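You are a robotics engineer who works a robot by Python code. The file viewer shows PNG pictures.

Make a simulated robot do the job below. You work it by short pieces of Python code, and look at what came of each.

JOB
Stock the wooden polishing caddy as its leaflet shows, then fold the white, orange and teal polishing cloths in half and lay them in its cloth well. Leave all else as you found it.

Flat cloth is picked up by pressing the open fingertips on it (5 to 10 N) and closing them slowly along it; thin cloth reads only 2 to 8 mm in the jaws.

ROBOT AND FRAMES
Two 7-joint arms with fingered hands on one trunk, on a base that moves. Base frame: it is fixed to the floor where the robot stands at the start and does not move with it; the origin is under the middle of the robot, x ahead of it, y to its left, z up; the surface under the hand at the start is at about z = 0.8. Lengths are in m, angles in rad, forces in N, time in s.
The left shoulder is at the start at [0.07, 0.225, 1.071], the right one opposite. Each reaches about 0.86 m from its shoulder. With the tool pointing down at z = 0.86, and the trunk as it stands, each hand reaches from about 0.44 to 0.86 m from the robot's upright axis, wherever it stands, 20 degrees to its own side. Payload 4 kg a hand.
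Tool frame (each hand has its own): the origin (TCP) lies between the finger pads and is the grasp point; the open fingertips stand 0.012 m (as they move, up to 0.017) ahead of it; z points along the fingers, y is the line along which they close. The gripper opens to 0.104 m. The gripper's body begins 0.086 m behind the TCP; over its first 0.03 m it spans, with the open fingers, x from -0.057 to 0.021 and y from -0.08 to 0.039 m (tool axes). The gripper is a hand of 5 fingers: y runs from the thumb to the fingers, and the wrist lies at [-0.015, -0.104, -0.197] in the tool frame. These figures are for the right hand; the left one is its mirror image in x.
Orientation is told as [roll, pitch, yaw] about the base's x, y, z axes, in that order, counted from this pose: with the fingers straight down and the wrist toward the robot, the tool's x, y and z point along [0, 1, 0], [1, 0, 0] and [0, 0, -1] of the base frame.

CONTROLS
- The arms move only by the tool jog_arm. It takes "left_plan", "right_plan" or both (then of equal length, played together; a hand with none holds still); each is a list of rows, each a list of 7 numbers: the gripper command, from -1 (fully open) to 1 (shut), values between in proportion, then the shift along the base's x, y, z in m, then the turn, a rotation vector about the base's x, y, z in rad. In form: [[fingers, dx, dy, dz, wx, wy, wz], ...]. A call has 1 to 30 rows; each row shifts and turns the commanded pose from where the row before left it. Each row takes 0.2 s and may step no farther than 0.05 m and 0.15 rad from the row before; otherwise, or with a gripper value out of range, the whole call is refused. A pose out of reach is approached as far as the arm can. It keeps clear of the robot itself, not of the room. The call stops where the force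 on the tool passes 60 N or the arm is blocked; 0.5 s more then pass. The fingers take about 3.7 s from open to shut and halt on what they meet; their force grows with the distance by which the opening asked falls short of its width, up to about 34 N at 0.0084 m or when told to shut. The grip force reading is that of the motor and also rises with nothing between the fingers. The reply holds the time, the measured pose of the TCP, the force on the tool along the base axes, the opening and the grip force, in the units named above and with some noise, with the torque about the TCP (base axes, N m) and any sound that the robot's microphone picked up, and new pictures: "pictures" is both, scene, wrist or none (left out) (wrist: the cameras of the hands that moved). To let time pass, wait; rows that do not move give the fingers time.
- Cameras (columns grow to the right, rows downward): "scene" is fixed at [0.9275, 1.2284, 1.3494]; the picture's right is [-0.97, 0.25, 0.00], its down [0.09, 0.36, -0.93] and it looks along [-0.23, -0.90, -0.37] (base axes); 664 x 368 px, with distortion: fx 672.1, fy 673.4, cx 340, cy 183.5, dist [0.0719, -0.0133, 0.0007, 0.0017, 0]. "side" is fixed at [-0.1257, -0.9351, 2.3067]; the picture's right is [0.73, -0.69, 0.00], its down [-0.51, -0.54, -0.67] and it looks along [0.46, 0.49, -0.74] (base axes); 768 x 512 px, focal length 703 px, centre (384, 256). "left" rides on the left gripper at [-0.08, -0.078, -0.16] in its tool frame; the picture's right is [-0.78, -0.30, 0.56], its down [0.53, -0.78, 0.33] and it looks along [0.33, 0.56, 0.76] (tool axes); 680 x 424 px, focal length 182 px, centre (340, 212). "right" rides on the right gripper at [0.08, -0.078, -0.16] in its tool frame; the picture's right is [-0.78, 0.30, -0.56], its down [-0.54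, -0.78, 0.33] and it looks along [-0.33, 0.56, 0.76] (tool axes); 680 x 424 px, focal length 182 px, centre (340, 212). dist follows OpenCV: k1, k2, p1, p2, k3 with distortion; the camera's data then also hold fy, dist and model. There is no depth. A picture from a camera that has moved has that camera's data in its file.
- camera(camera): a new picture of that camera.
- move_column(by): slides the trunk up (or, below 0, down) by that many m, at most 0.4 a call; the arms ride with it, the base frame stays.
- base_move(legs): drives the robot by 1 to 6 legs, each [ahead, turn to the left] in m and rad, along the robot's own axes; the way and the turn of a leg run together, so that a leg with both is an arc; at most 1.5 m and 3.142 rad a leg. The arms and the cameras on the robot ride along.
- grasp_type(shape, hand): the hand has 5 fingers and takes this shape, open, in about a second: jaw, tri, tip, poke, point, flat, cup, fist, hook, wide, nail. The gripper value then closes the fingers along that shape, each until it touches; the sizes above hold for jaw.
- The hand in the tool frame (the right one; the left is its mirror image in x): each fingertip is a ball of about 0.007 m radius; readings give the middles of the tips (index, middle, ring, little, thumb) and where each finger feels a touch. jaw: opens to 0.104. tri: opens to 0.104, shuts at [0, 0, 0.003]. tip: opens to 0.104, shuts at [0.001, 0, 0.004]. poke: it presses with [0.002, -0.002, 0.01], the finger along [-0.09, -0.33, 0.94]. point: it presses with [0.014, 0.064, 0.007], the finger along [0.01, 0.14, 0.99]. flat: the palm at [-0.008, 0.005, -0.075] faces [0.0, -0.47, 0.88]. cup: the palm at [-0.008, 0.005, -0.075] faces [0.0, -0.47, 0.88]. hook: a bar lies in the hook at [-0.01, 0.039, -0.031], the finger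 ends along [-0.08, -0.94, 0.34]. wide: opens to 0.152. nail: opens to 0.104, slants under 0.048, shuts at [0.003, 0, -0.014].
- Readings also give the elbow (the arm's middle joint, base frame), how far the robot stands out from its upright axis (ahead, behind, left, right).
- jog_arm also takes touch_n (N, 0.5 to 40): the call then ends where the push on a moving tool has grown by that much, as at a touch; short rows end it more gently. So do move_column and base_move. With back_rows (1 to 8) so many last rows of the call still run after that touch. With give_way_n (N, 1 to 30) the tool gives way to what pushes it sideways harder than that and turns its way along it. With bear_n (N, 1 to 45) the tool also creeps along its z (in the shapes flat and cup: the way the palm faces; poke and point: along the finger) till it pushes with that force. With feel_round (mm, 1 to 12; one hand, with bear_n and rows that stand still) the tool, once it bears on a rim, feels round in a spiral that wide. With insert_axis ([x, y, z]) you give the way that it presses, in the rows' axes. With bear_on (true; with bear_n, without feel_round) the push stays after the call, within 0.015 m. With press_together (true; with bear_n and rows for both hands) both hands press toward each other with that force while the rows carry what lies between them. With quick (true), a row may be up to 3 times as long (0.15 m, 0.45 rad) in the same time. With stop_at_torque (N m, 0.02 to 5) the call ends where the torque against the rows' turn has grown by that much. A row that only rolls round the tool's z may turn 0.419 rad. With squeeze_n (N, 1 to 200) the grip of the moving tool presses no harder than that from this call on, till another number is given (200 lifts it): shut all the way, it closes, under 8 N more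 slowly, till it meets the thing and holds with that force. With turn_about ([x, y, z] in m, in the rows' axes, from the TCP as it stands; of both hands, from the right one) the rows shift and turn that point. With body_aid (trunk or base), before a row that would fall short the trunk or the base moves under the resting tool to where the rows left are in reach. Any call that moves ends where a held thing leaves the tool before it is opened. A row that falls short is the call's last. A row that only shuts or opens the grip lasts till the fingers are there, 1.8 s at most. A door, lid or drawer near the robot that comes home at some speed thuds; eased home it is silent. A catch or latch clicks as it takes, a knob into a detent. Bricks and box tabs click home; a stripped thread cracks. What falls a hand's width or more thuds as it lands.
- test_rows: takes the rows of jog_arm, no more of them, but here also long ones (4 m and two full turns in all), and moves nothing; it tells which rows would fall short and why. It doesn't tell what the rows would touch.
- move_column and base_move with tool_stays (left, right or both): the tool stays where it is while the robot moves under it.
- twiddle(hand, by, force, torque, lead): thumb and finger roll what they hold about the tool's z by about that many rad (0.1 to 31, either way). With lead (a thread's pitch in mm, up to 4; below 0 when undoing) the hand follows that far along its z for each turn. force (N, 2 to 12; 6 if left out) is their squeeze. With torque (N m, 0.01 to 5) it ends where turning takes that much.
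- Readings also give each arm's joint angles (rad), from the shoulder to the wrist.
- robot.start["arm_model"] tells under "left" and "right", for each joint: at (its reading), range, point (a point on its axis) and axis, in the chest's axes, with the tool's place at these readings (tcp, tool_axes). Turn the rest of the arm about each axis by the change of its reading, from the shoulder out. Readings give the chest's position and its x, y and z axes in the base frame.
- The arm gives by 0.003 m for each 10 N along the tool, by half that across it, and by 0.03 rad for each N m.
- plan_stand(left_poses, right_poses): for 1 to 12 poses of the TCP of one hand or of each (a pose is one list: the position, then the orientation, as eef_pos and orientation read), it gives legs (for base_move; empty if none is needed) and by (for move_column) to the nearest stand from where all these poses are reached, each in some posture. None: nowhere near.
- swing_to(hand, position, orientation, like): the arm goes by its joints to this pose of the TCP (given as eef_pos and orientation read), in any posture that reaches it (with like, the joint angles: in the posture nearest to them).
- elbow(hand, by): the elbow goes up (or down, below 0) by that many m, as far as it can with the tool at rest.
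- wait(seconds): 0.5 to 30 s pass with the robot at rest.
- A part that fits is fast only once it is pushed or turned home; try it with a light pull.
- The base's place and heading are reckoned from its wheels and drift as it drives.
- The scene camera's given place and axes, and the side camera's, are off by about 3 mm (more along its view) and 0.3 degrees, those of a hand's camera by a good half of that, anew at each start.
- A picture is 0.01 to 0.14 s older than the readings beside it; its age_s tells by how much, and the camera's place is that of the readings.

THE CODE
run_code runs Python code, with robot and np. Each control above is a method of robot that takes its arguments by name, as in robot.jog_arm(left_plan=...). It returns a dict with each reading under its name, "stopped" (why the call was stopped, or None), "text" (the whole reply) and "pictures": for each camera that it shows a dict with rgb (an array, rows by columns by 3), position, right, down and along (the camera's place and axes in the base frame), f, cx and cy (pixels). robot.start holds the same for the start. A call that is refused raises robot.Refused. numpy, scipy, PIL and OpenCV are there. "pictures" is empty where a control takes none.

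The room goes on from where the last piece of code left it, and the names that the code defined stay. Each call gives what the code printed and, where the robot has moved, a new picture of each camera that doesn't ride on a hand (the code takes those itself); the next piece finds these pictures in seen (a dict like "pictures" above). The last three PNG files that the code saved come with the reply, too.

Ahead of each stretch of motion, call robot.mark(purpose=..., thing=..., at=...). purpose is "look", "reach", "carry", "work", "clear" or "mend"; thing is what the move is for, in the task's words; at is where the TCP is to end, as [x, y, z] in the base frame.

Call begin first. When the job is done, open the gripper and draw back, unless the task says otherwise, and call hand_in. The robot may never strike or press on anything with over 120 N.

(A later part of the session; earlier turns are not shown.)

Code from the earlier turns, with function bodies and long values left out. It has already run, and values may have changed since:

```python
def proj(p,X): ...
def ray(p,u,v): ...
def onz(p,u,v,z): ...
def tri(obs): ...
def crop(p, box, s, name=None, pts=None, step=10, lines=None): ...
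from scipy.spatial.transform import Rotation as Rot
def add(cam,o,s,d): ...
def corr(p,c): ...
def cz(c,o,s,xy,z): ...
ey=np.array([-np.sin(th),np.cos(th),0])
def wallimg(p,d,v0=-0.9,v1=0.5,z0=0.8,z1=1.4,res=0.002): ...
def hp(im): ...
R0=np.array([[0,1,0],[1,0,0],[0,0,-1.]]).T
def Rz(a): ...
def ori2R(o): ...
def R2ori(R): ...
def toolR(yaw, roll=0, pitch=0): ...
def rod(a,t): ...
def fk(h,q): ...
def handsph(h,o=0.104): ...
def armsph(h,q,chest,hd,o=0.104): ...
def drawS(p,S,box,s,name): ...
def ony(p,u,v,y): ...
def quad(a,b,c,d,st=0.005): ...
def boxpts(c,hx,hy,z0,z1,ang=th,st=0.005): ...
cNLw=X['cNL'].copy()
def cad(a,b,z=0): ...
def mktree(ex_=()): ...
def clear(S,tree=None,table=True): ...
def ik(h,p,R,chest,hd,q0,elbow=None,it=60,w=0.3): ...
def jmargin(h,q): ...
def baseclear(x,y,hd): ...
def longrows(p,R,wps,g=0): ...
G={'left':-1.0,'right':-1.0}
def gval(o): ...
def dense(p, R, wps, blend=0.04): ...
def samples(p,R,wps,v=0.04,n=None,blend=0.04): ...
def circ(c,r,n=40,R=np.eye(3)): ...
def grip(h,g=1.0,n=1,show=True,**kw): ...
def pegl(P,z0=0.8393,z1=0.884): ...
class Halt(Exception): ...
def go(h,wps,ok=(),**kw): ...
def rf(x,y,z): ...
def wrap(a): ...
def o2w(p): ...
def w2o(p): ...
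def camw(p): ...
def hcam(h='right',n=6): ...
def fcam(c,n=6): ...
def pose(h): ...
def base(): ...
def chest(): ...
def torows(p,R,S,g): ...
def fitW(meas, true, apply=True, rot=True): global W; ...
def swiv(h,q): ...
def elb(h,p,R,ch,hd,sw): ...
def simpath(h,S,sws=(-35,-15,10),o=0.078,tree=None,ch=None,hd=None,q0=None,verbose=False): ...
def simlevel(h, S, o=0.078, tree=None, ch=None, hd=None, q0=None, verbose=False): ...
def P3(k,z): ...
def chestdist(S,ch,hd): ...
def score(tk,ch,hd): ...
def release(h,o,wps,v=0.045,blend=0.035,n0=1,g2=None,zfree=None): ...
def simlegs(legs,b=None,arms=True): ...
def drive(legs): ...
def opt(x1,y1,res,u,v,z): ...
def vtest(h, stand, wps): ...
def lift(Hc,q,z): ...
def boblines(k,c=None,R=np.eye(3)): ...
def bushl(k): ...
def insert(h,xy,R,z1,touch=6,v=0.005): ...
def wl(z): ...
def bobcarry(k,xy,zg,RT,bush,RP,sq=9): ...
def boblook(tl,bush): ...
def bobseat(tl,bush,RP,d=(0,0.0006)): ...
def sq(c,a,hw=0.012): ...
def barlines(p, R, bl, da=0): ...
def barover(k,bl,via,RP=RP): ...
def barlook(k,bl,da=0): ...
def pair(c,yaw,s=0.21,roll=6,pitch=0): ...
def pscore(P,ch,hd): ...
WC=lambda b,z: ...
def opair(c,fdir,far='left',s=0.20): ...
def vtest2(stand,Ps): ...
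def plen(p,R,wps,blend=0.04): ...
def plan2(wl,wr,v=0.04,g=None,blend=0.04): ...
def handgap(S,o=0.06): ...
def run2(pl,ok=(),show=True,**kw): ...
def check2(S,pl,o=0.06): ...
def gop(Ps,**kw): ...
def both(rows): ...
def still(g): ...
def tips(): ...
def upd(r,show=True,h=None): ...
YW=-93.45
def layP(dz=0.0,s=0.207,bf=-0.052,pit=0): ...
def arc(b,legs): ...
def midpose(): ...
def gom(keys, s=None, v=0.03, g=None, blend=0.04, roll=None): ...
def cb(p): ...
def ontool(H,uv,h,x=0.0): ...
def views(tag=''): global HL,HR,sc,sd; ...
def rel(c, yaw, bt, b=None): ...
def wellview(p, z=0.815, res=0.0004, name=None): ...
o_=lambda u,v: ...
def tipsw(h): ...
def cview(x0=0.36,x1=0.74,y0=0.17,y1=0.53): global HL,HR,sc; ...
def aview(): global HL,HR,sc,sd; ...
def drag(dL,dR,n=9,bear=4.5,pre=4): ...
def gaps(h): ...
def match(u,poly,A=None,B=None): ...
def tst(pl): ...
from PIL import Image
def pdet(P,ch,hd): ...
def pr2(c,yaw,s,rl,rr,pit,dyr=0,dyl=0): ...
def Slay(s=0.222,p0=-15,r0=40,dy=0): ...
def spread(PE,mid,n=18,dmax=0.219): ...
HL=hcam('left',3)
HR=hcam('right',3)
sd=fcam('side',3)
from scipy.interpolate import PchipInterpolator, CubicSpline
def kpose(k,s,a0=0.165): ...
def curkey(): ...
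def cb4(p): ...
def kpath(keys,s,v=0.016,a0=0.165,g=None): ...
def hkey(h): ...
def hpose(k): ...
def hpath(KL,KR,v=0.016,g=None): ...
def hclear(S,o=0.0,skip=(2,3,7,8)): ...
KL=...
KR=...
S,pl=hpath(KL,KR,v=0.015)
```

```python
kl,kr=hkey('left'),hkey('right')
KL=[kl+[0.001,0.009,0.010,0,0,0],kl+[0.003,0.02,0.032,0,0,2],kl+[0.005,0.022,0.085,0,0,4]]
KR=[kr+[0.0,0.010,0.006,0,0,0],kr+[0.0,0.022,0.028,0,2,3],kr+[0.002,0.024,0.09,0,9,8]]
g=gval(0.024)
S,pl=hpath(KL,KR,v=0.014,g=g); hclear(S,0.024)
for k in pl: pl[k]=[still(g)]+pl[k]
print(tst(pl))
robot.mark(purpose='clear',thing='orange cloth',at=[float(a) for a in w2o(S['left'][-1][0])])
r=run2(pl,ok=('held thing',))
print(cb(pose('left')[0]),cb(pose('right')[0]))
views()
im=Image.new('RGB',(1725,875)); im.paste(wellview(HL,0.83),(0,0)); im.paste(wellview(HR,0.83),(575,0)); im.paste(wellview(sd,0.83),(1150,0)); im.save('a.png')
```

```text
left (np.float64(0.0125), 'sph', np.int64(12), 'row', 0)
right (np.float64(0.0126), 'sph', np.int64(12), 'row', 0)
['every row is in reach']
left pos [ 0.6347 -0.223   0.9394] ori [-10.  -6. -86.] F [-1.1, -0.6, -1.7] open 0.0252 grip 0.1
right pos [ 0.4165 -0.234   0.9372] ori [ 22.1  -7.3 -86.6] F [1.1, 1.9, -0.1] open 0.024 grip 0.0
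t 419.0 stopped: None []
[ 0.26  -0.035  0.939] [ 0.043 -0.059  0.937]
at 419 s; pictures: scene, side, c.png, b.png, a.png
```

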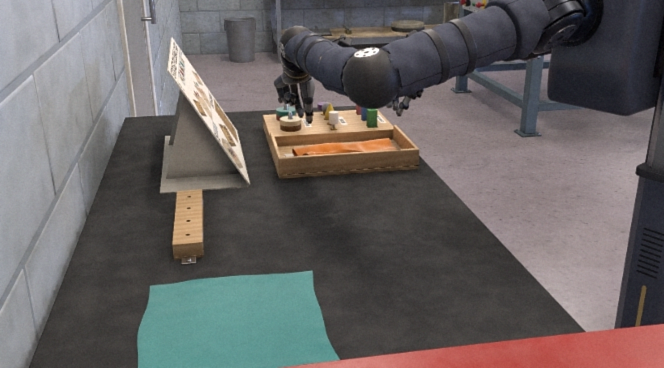

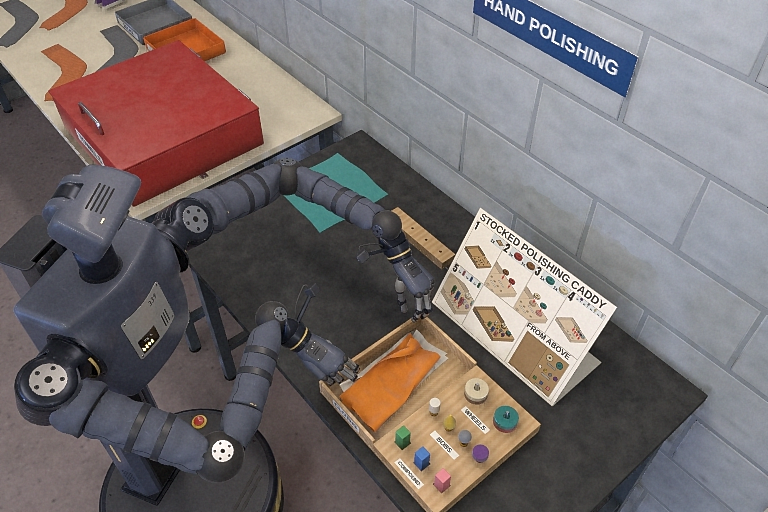

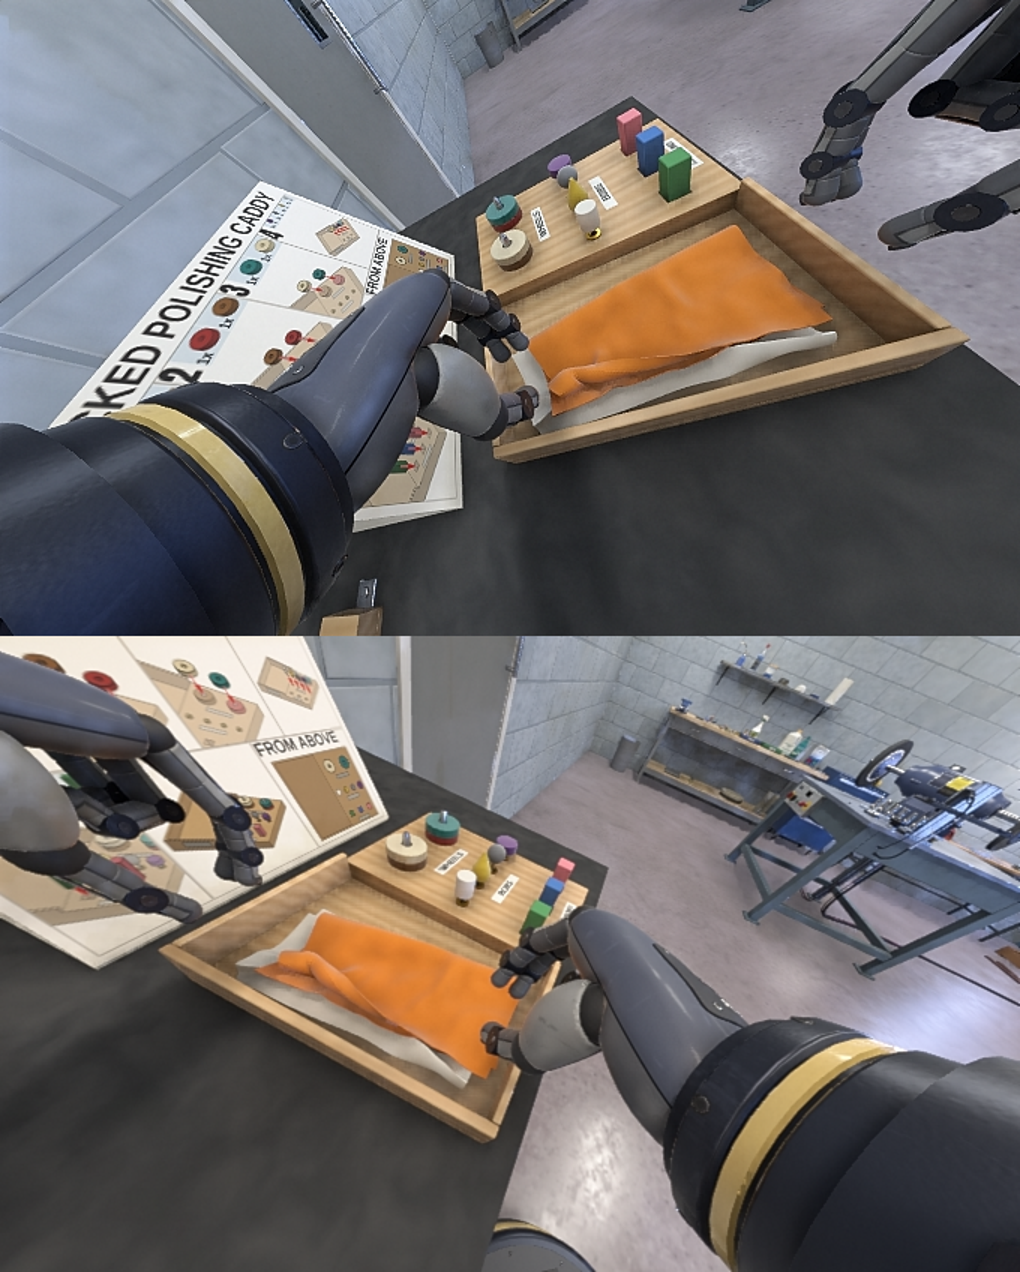

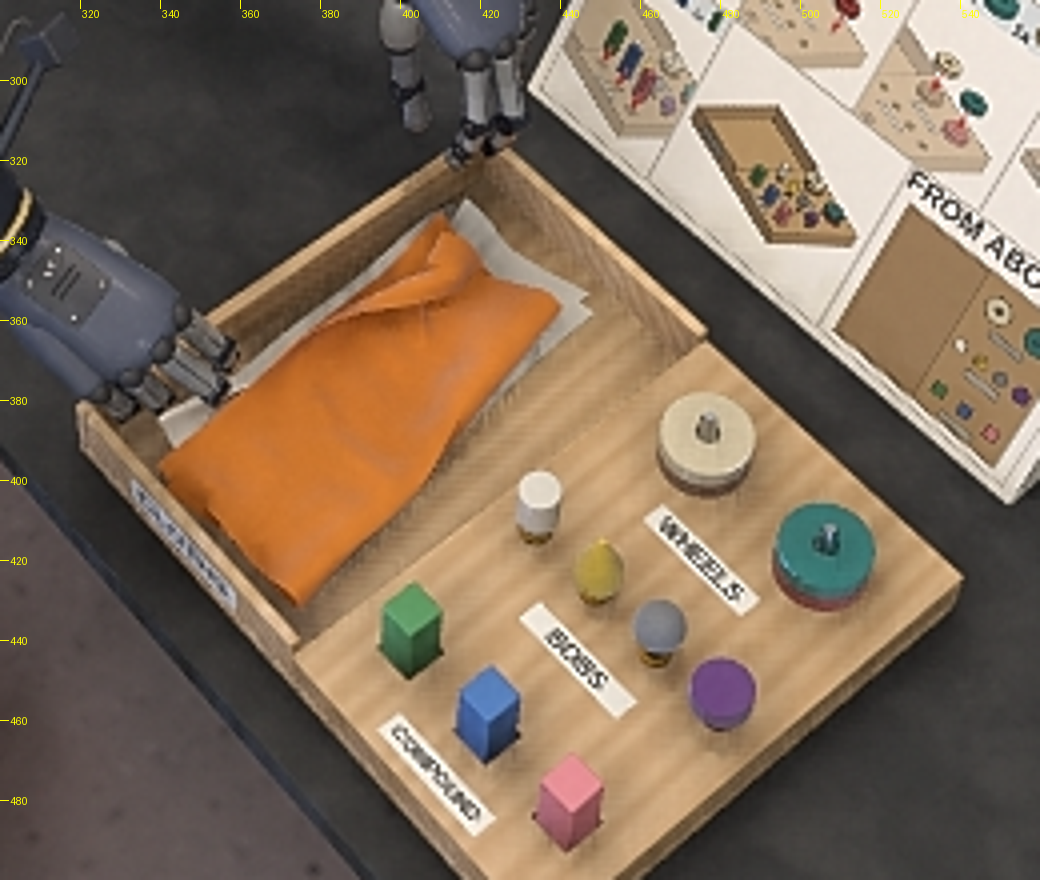

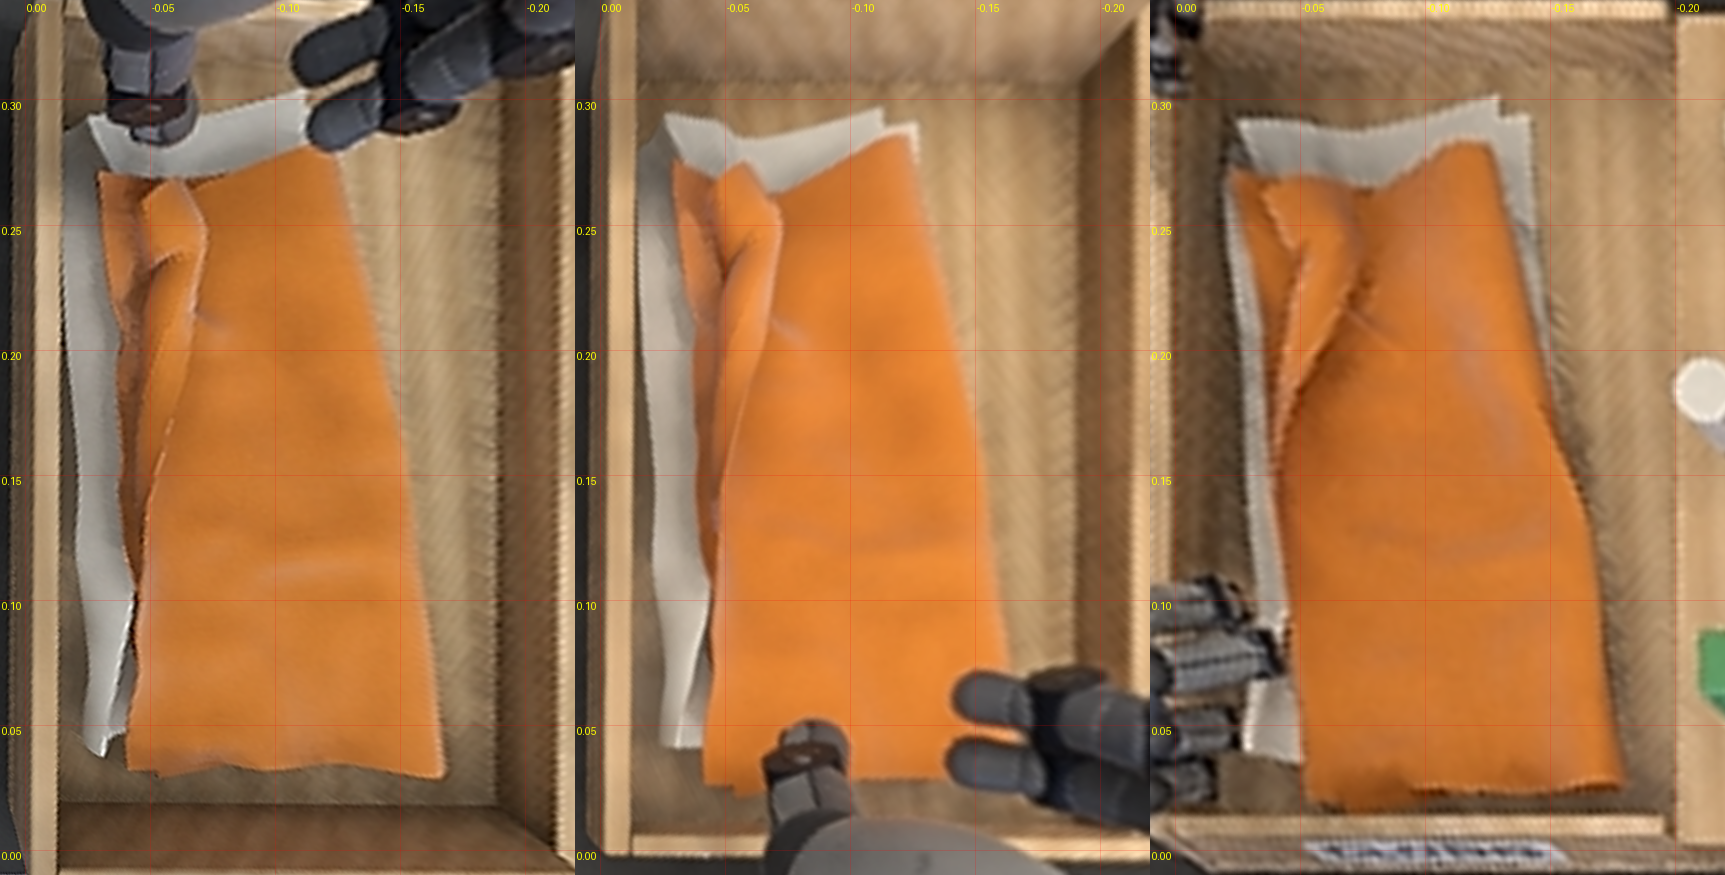

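```python
HL=hcam('left',12); HR=hcam('right',12); sd=fcam('side',12); sc=fcam('scene',12)
crop(HL,(340,200,460,290),10,'a.png',step=10); crop(HR,(150,175,270,270),10,'b.png',step=10)
im=Image.new('RGB',(1200,1200)); im.paste(crop(sd,(375,320,450,370),16),(0,0)); im.paste(crop(sc,(280,135,355,160),16),(0,800)); im.save('c.png')
```

```text
at 419 s; pictures: a.png, b.png, c.png
```

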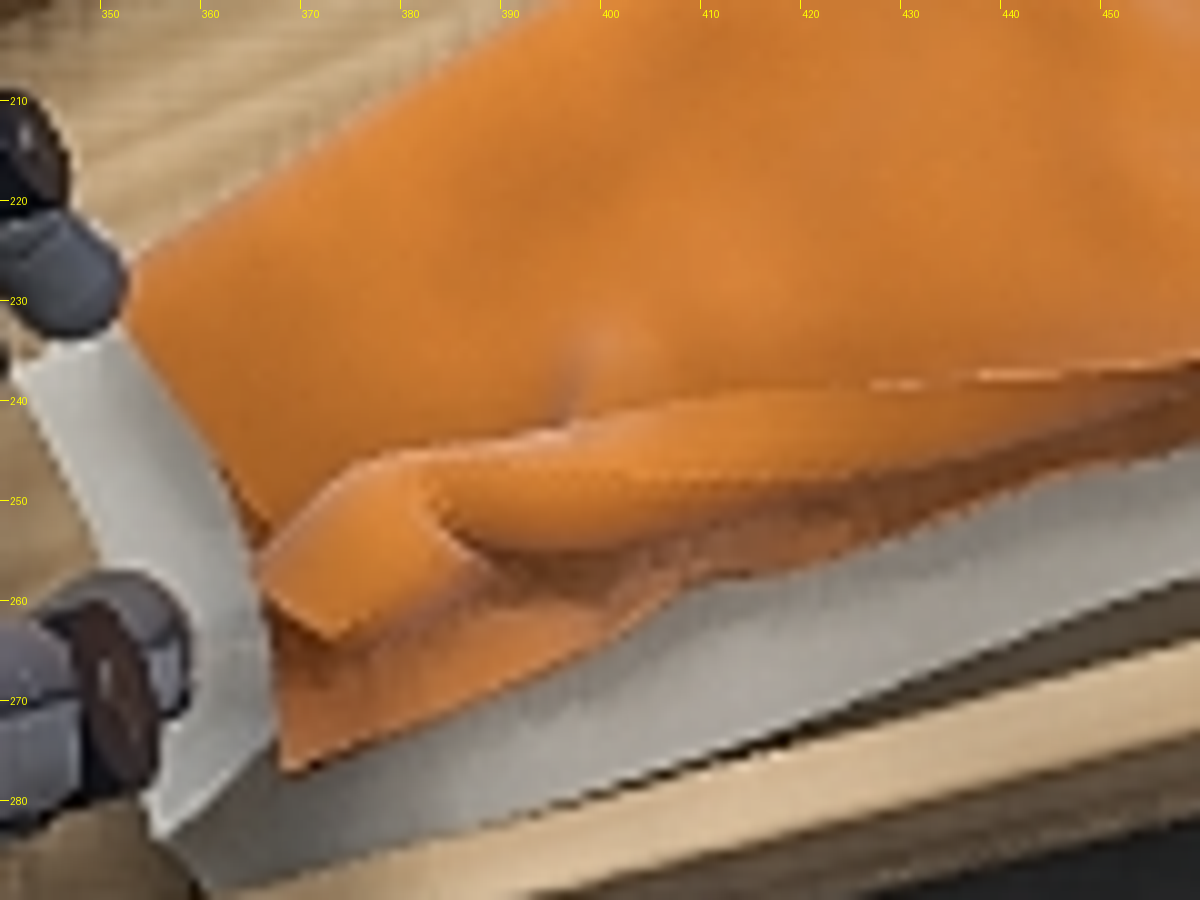

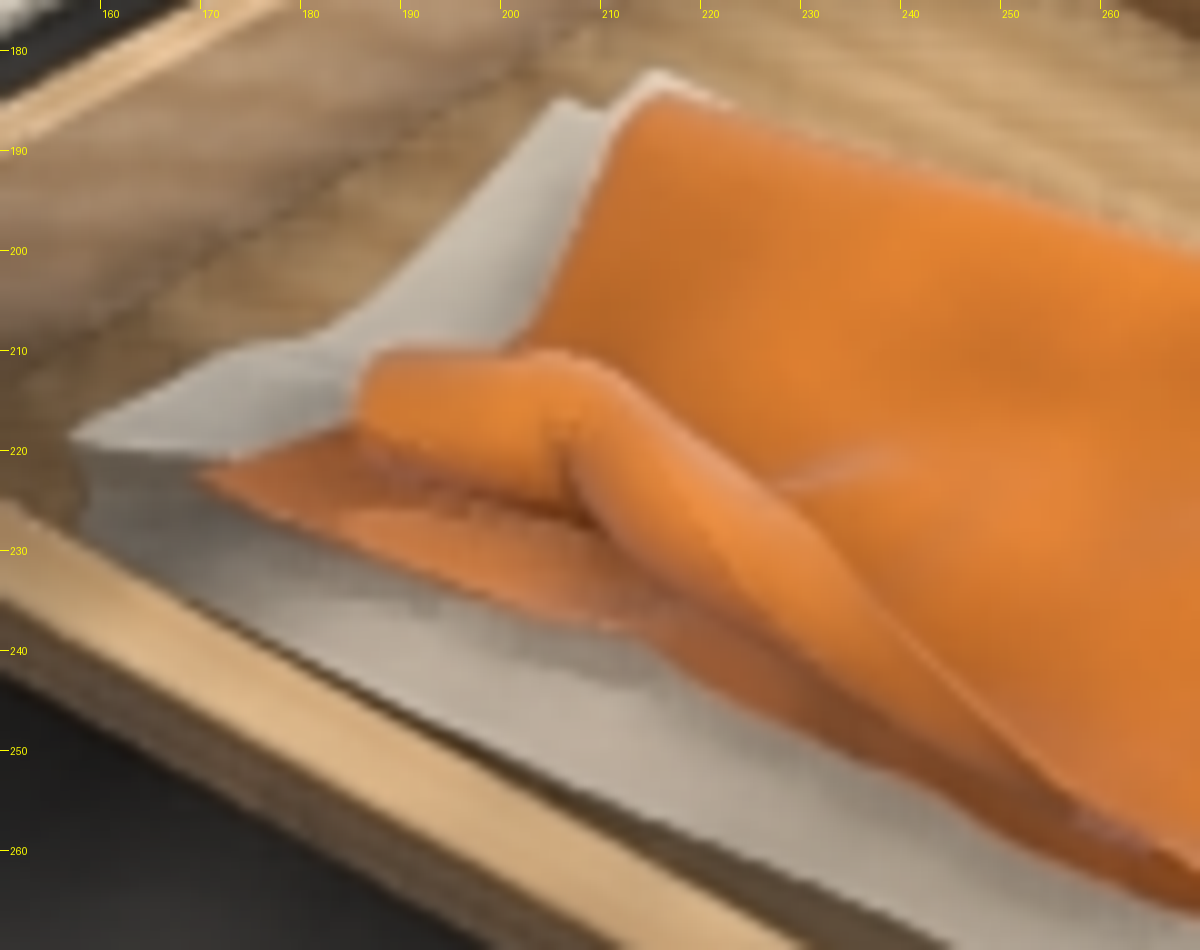

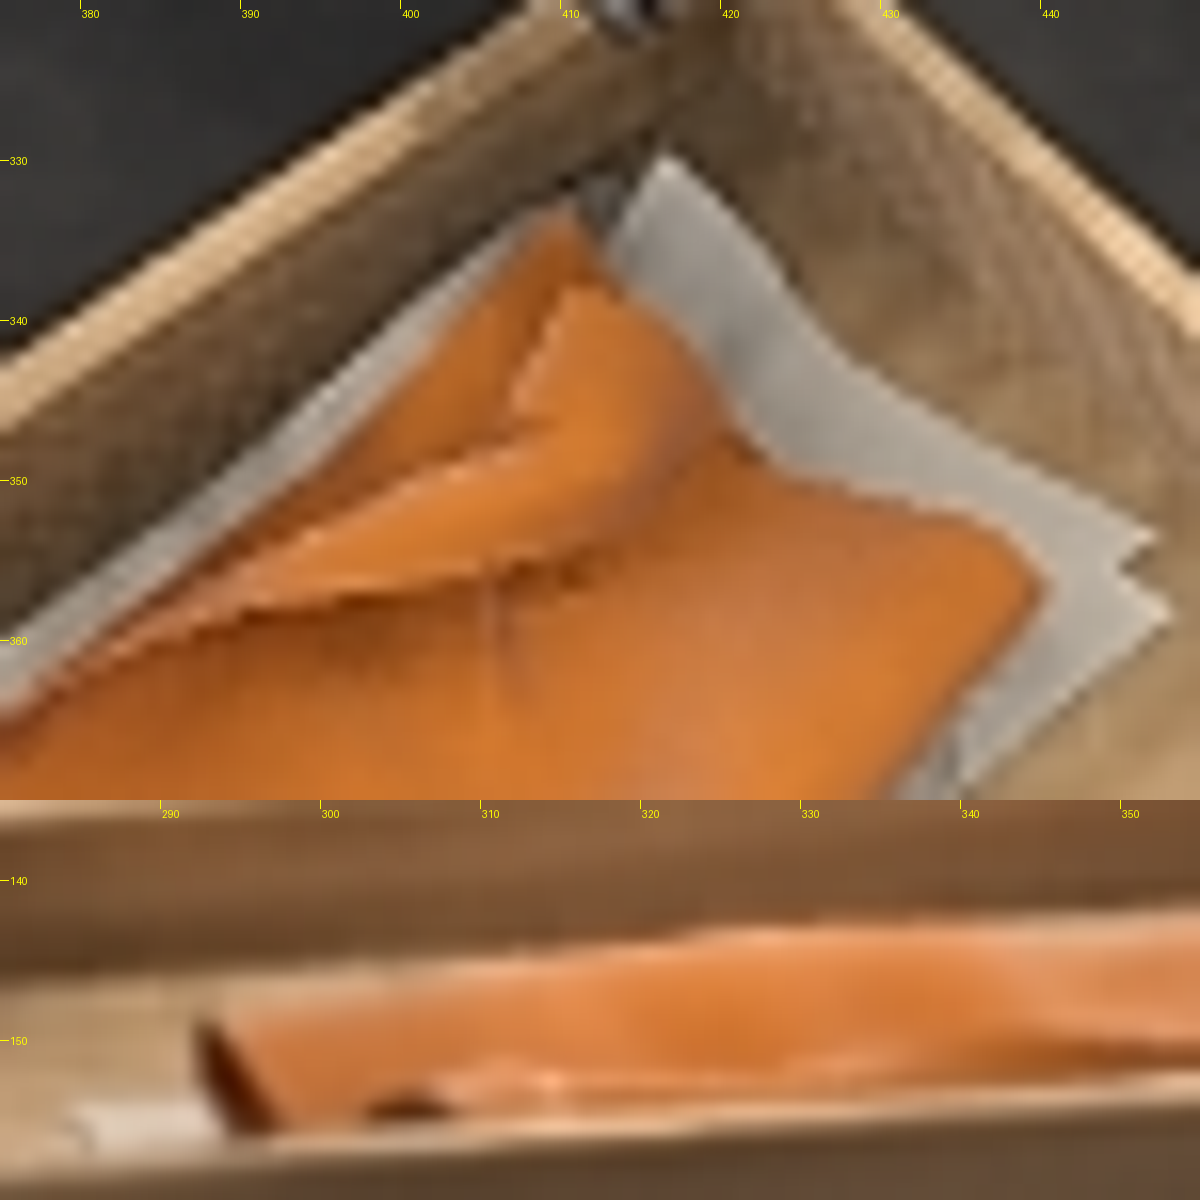

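```python
F={'tip':[(HL,(373.2,264)),(HR,(185.3,217)),(sd,(410.5,338))],
'v2':[(HL,(365.5,258.5)),(HR,(187.5,210))],
'dimple':[(HL,(382,248)),(HR,(206,217)),(sd,(409.5,347))],
'nose':[(HL,(389,258)),(HR,(209,227.5))],
'botcorner':[(HL,(368,277.3)),(HR,(170,222)),(sd,(410,332.7))],
'crease':[(HL,(396.5,242.5)),(HR,(228,223.5)),(sd,(405.5,355.5))],
'foldL':[(HL,(351,229)),(HR,(214,185)),(sd,(438,354))],
'edgehide':[(HL,(367,252)),(HR,(202,209))],
'wtip':[(HL,(356,283.5)),(HR,(157,218.5)),(sd,(416.7,329.5))]}
for k,o in F.items():
    B_,e=tri(o); print(k,np.round(cb4(B_),4),e)
```

```text
tip [ 0.2562 -0.0415  0.8444] [[-0.1, -0.2], [0.0, 0.5], [0.1, -0.2]]
v2 [ 0.2659 -0.0532  0.8426] [[0.0, 0.1], [0.1, -0.1]]
dimple [ 0.2372 -0.0594  0.8426] [[0.4, 1.0], [1.3, -1.2], [0.1, -0.3]]
nose [ 0.2348 -0.0521  0.8204] [[-0.1, -0.3], [-0.3, 0.4]]
botcorner [ 0.269  -0.0267  0.8396] [[0.3, -0.3], [-0.7, 0.4], [0.5, -0.1]]
crease [ 0.2148 -0.0683  0.8297] [[0.2, -0.3], [-1.6, -0.3], [-0.4, 1.1]]
foldL [ 0.2818 -0.1169  0.8349] [[-0.1, 0.1], [0.8, 0.2], [0.1, -0.4]]
edgehide [ 0.2656 -0.071   0.8252] [[-0.1, -0.3], [-0.3, 0.5]]
wtip [ 0.2923 -0.0252  0.8318] [[-0.1, -0.2], [0.2, 0.4], [0.1, -0.3]]
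at 419 s; pictures: none, as the robot has not moved
```

```python
def onb(p,u,v,b_):
    d=ray(p,u,v); t=(b_-(p['position']-cNLw)@ey)/(d@ey); return cb4(p['position']+t*d)
for uv,b_ in[((308,152.6),-0.055),((314,152.0),-0.062),((320,152.3),-0.06),((326,152.2),-0.056),((332,151.4),-0.05),((338,150.6),-0.046),((345,150.2),-0.044),((300,146.5),-0.122),((315,144.8),-0.13),((330,143),-0.145)]:
    print(uv,np.round(onb(sc,*uv,b_),4))
# hem edge in the side view matched to the left camera
poly=[(376,246),(385,244.8),(397,243),(410,240.2),(428,238.5),(445,237.3),(460,236.2)]
for u in[(415,352.5),(410,354.6),(405,355.6),(400,356.6),(395,357.5),(390,358.5),(385,360.2)]:
    p_,w_,e=match(u,poly,sd,HL); print(u,cb(np.array(p_)),w_,e)
for z in(0.83,0.84): 
    pass
im=Image.new('RGB',(1725,875)); im.paste(wellview(HL,0.84),(0,0)); im.paste(wellview(HR,0.84),(575,0)); im.paste(wellview(sd,0.84),(1150,0)); im.crop((0,80,1725,560)).save('a.png')
```

```text
(308, 152.6) [ 0.2544 -0.055   0.8418]
(314, 152.0) [ 0.239  -0.062   0.8399]
(320, 152.3) [ 0.225  -0.06    0.8389]
(326, 152.2) [ 0.2113 -0.056   0.8396]
(332, 151.4) [ 0.198  -0.05    0.8426]
(338, 150.6) [ 0.1844 -0.046   0.845 ]
(345, 150.2) [ 0.168  -0.044   0.8456]
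(300, 146.5) [ 0.2642 -0.122   0.8359]
(315, 144.8) [ 0.2259 -0.13    0.8352]
(330, 143) [ 0.1857 -0.145   0.8324]
(415, 352.5) [ 0.243 -0.074  0.827] [378.7, 245.6] 0.0
(410, 354.6) [ 0.229 -0.071  0.827] [387.5, 244.4] 0.1
(405, 355.6) [ 0.216 -0.067  0.831] [396.1, 243.1] 0.0
(400, 356.6) [ 0.203 -0.063  0.835] [404.8, 241.3] 0.2
(395, 357.5) [ 0.189 -0.059  0.839] [414.4, 239.8] 0.0
(390, 358.5) [ 0.177 -0.055  0.842] [424.6, 238.8] 0.0
(385, 360.2) [ 0.164 -0.051  0.843] [435.1, 238.0] 0.2
at 419 s; pictures: a.png
```

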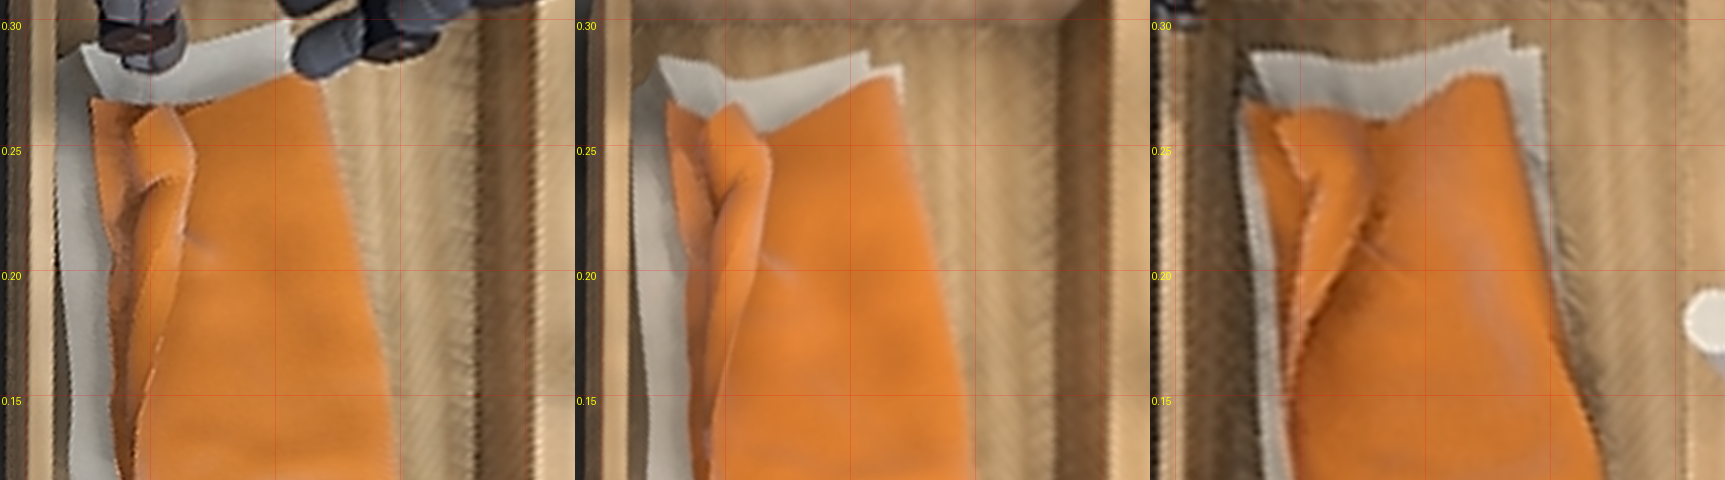

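```python
poly=[(170,222),(185,229.5),(203,236.5),(214,238.5),(220,244),(232,250),(243,254.5),(252,260),(268,266),(285,274)]
for u in[(380,273.8),(390,269),(400,263.5),(408,258.7),(420,256.7),(430,252.8),(445,247.5),(458,245)]:
    p_,w_,e=match(u,poly,HL,HR); print(u,cb(np.array(p_)),w_,e)
print(np.round(hkey('left'),3))
p,R=pose('left')
kp=np.array([0.195,-0.056,0.838,-5,-3,9])
wps=[(*hpose(kp+[0.005,0,0.05,0,0,0]),0.03),hpose(kp)]
S1=samples(p,R,wps,0.018); pl={'left_plan':torows(p,R,S1,G['left'])}; print(len(S1),tst(pl)); hclear({'left':S1},0.024)
print(handgap({'left':S1,'right':[pose('right')]*len(S1)},0.024))
```

```text
(380, 273.8) [ 0.385 -0.226  0.184] [249.6, 258.5] 0.0
(390, 269) [ 0.233 -0.023  0.858] [183.6, 228.8] 0.0
(400, 263.5) [ 0.221 -0.036  0.827] [206.5, 237.1] 0.0
(408, 258.7) [ 0.208 -0.037  0.834] [213.4, 238.4] 0.0
(420, 256.7) [ 0.194 -0.004  0.929] [170.0, 222.0] 0.0
(430, 252.8) [ 0.186 -0.001  0.939] [170.0, 222.0] 0.0
(445, 247.5) [0.175 0.    0.946] [175.1, 224.5] 0.0
(458, 245) [ 0.143 -0.036  0.835] [251.2, 259.5] 0.6
[  0.26   -0.035   0.939   7.465 -10.027  -6.016]
11 ['every row is in reach']
left (np.float64(0.0112), 'sph', np.int64(12), 'row', 10)
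0.06411790617292037
at 419 s; pictures: scene, side
```

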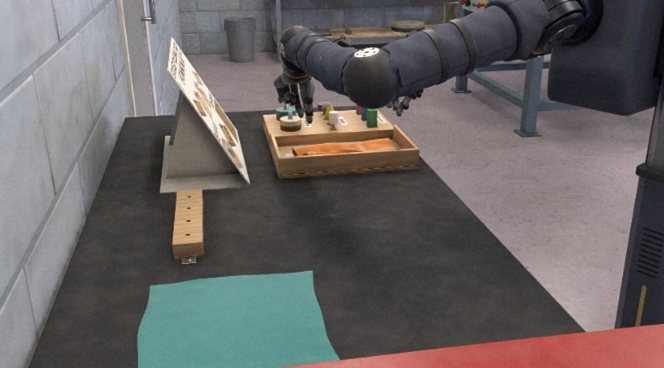

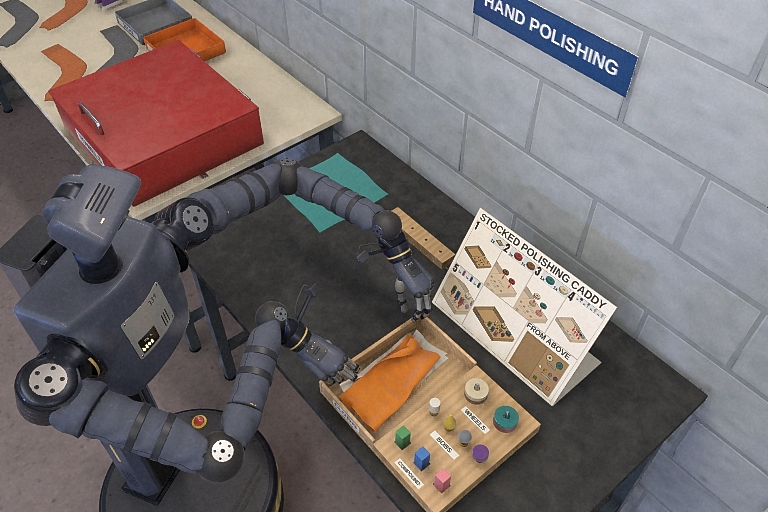

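```python
kp=np.array([0.188,-0.055,0.840,-5,-3,11])
wps=[(*hpose(kp+[0.005,0,0.05,0,0,0]),0.03),hpose(kp)]
S1=samples(p,R,wps,0.018); pl={'left_plan':torows(p,R,S1,G['left'])}; print(len(S1),tst(pl))
robot.mark(purpose='mend',thing='orange cloth (curled corner)',at=[float(a) for a in w2o(S1[-1][0])])
r=upd(robot.jog_arm(**pl),True,'left')
views(); tp=np.array(tipsw('left')); print([cb(t) for t in tp])
crop(HL,(270,190,430,320),7,'a.png',pts=tp); crop(HR,(150,150,330,300),7,'b.png',pts=tp); crop(sd,(365,315,450,390),12,'c.png',pts=tp)
```

```text
12 ['every row is in reach']
left pos [ 0.562  -0.2395  0.8394] ori [ -2.7  11.1 -98.7] F [1.6, -0.3, 1.3] open 0.0252 grip 0.1
t 421.7 stopped: None []
[array([ 0.177, -0.073,  0.832]), array([ 0.195, -0.074,  0.831]), array([ 0.189, -0.035,  0.84 ])]
at 422 s; pictures: scene, side, a.png, b.png, c.png
```

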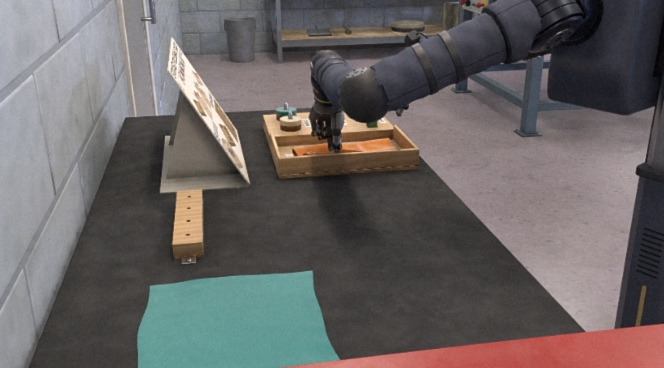

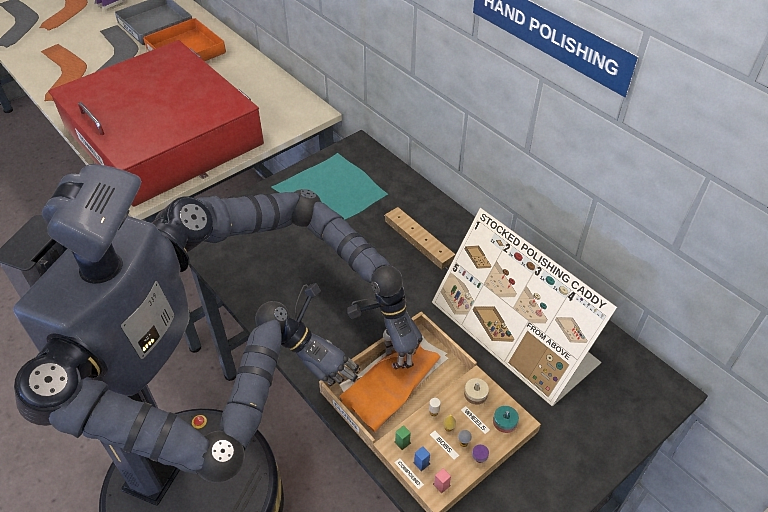

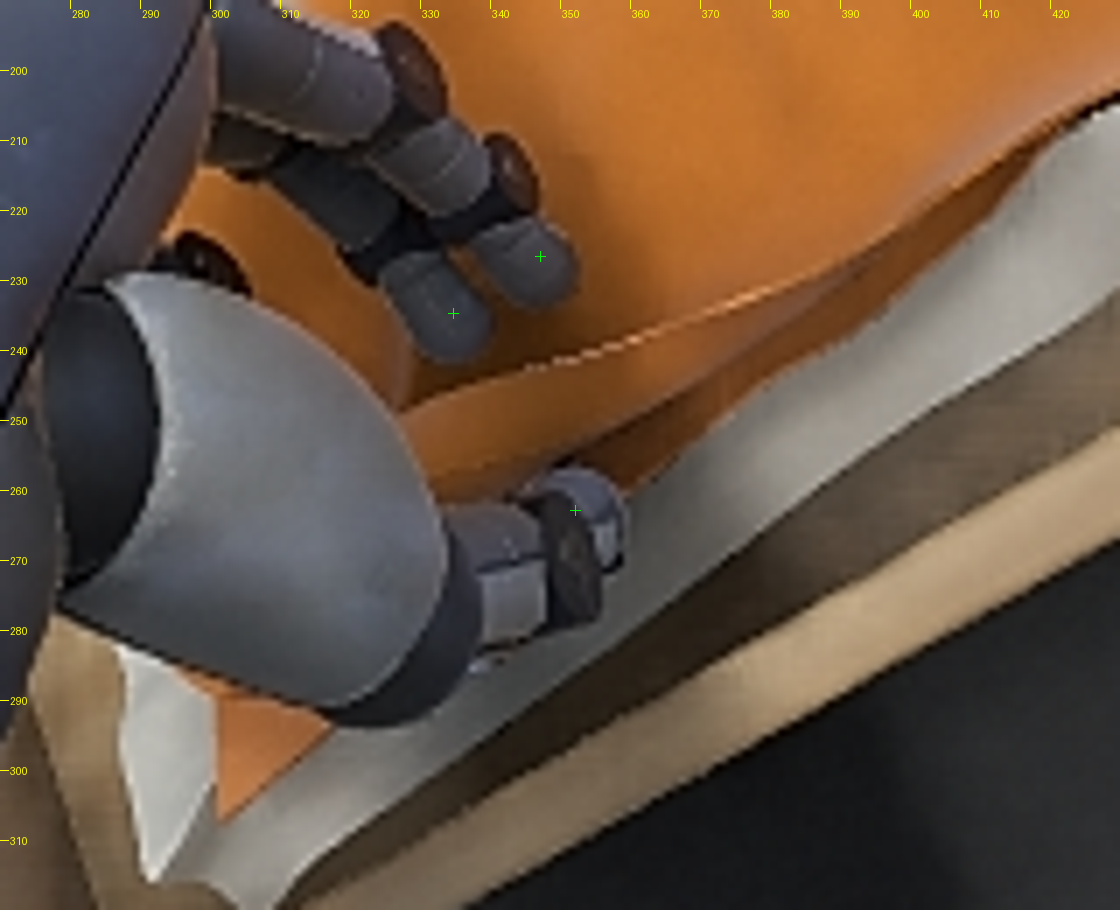

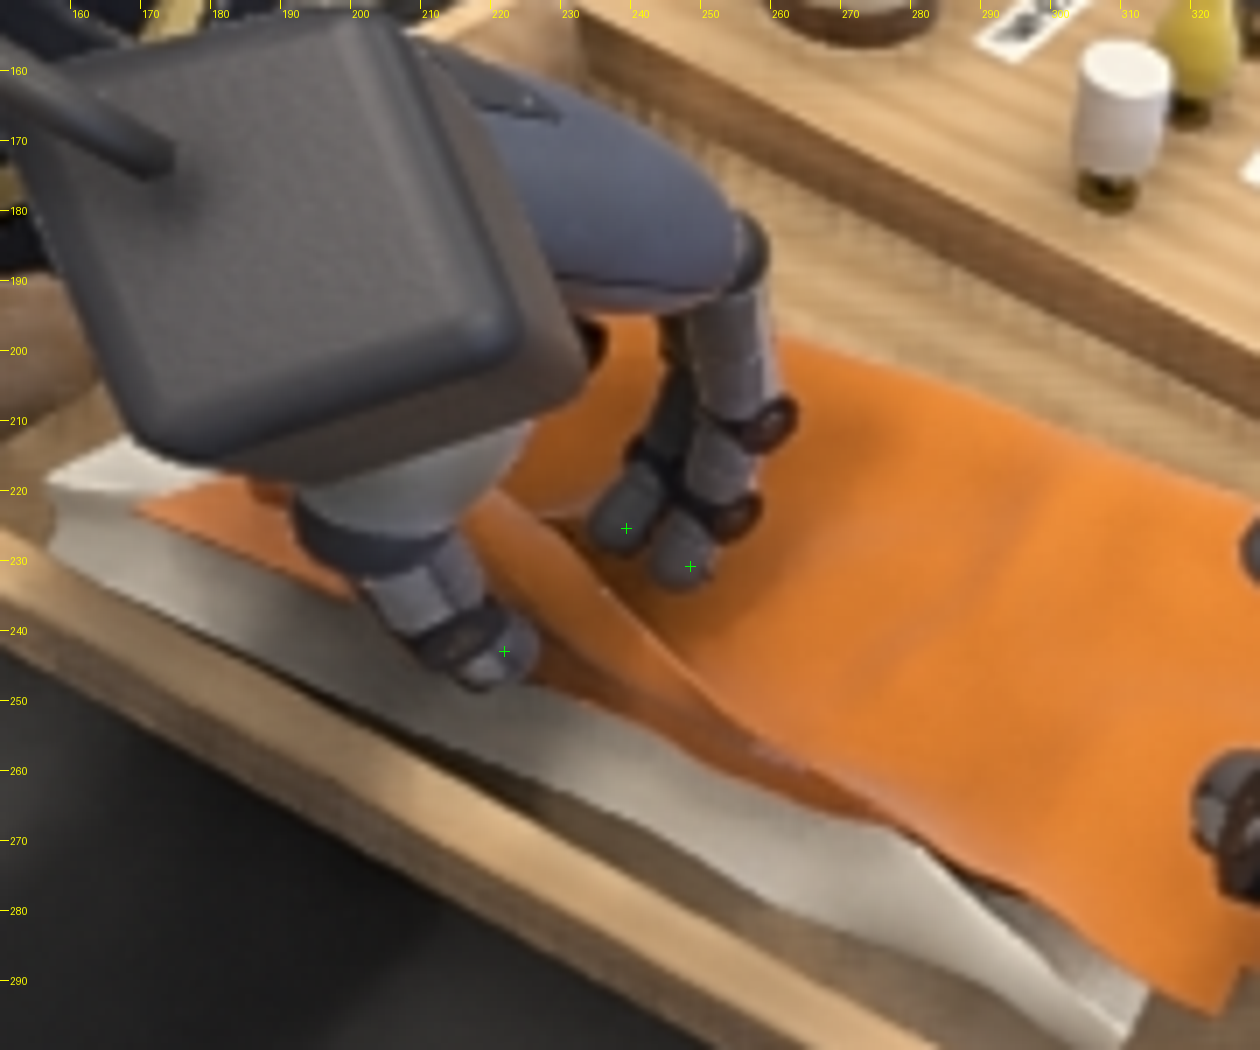

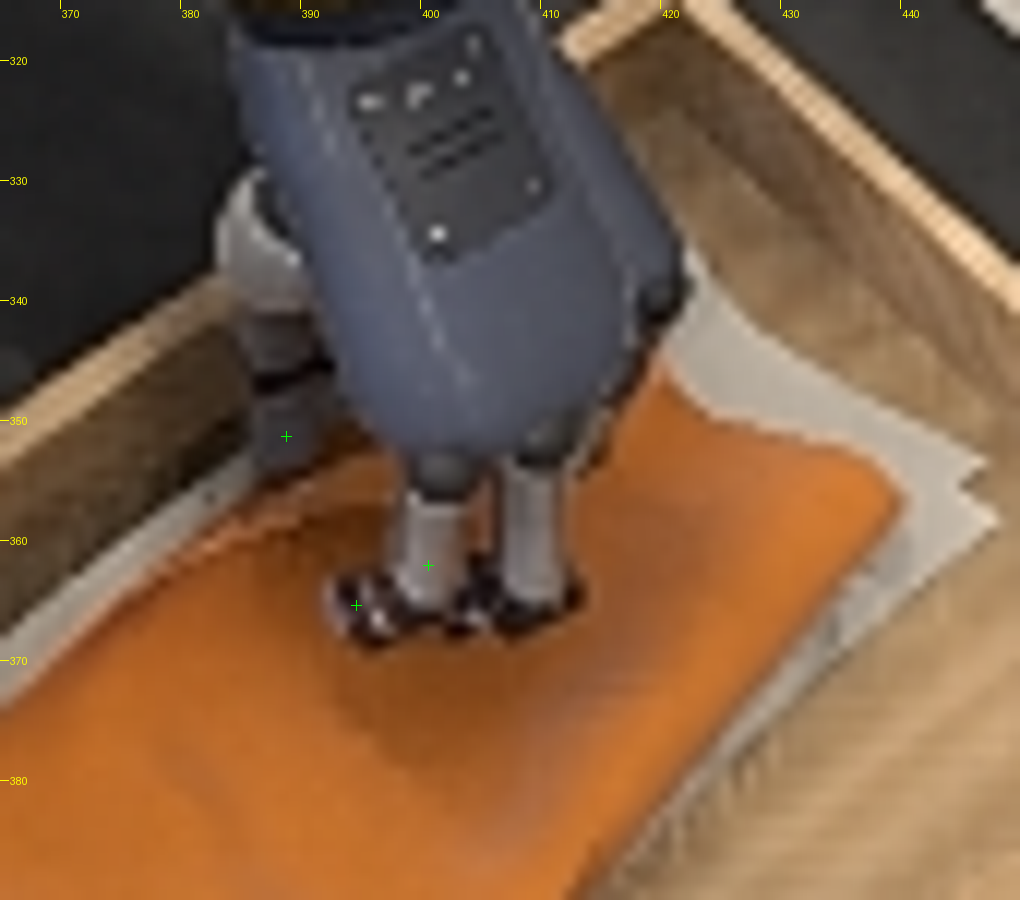

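```python
G['left']=1.0
r=upd(robot.jog_arm(left_plan=[still(1.0)]*2,squeeze_n=14),True,'left'); print(gaps('left'))
views(); tp=np.array(tipsw('left')); print([cb(t) for t in tp])
crop(HL,(270,190,430,320),7,'a.png',pts=tp); crop(HR,(150,150,330,300),7,'b.png',pts=tp); crop(sd,(365,315,450,390),12,'c.png',pts=tp)
```

```text
left pos [ 0.5622 -0.2394  0.8399] ori [ -2.7  11.1 -98.7] F [1.4, -0.2, 1.4] open 0.0 grip 13.3
t 424.0 stopped: None []
(array([0.0133, 0.0135]), 13.3, 0.0)
[array([ 0.178, -0.054,  0.836]), array([ 0.198, -0.059,  0.835]), array([ 0.19 , -0.049,  0.838])]
at 424 s; pictures: scene, side, a.png, b.png, c.png
```

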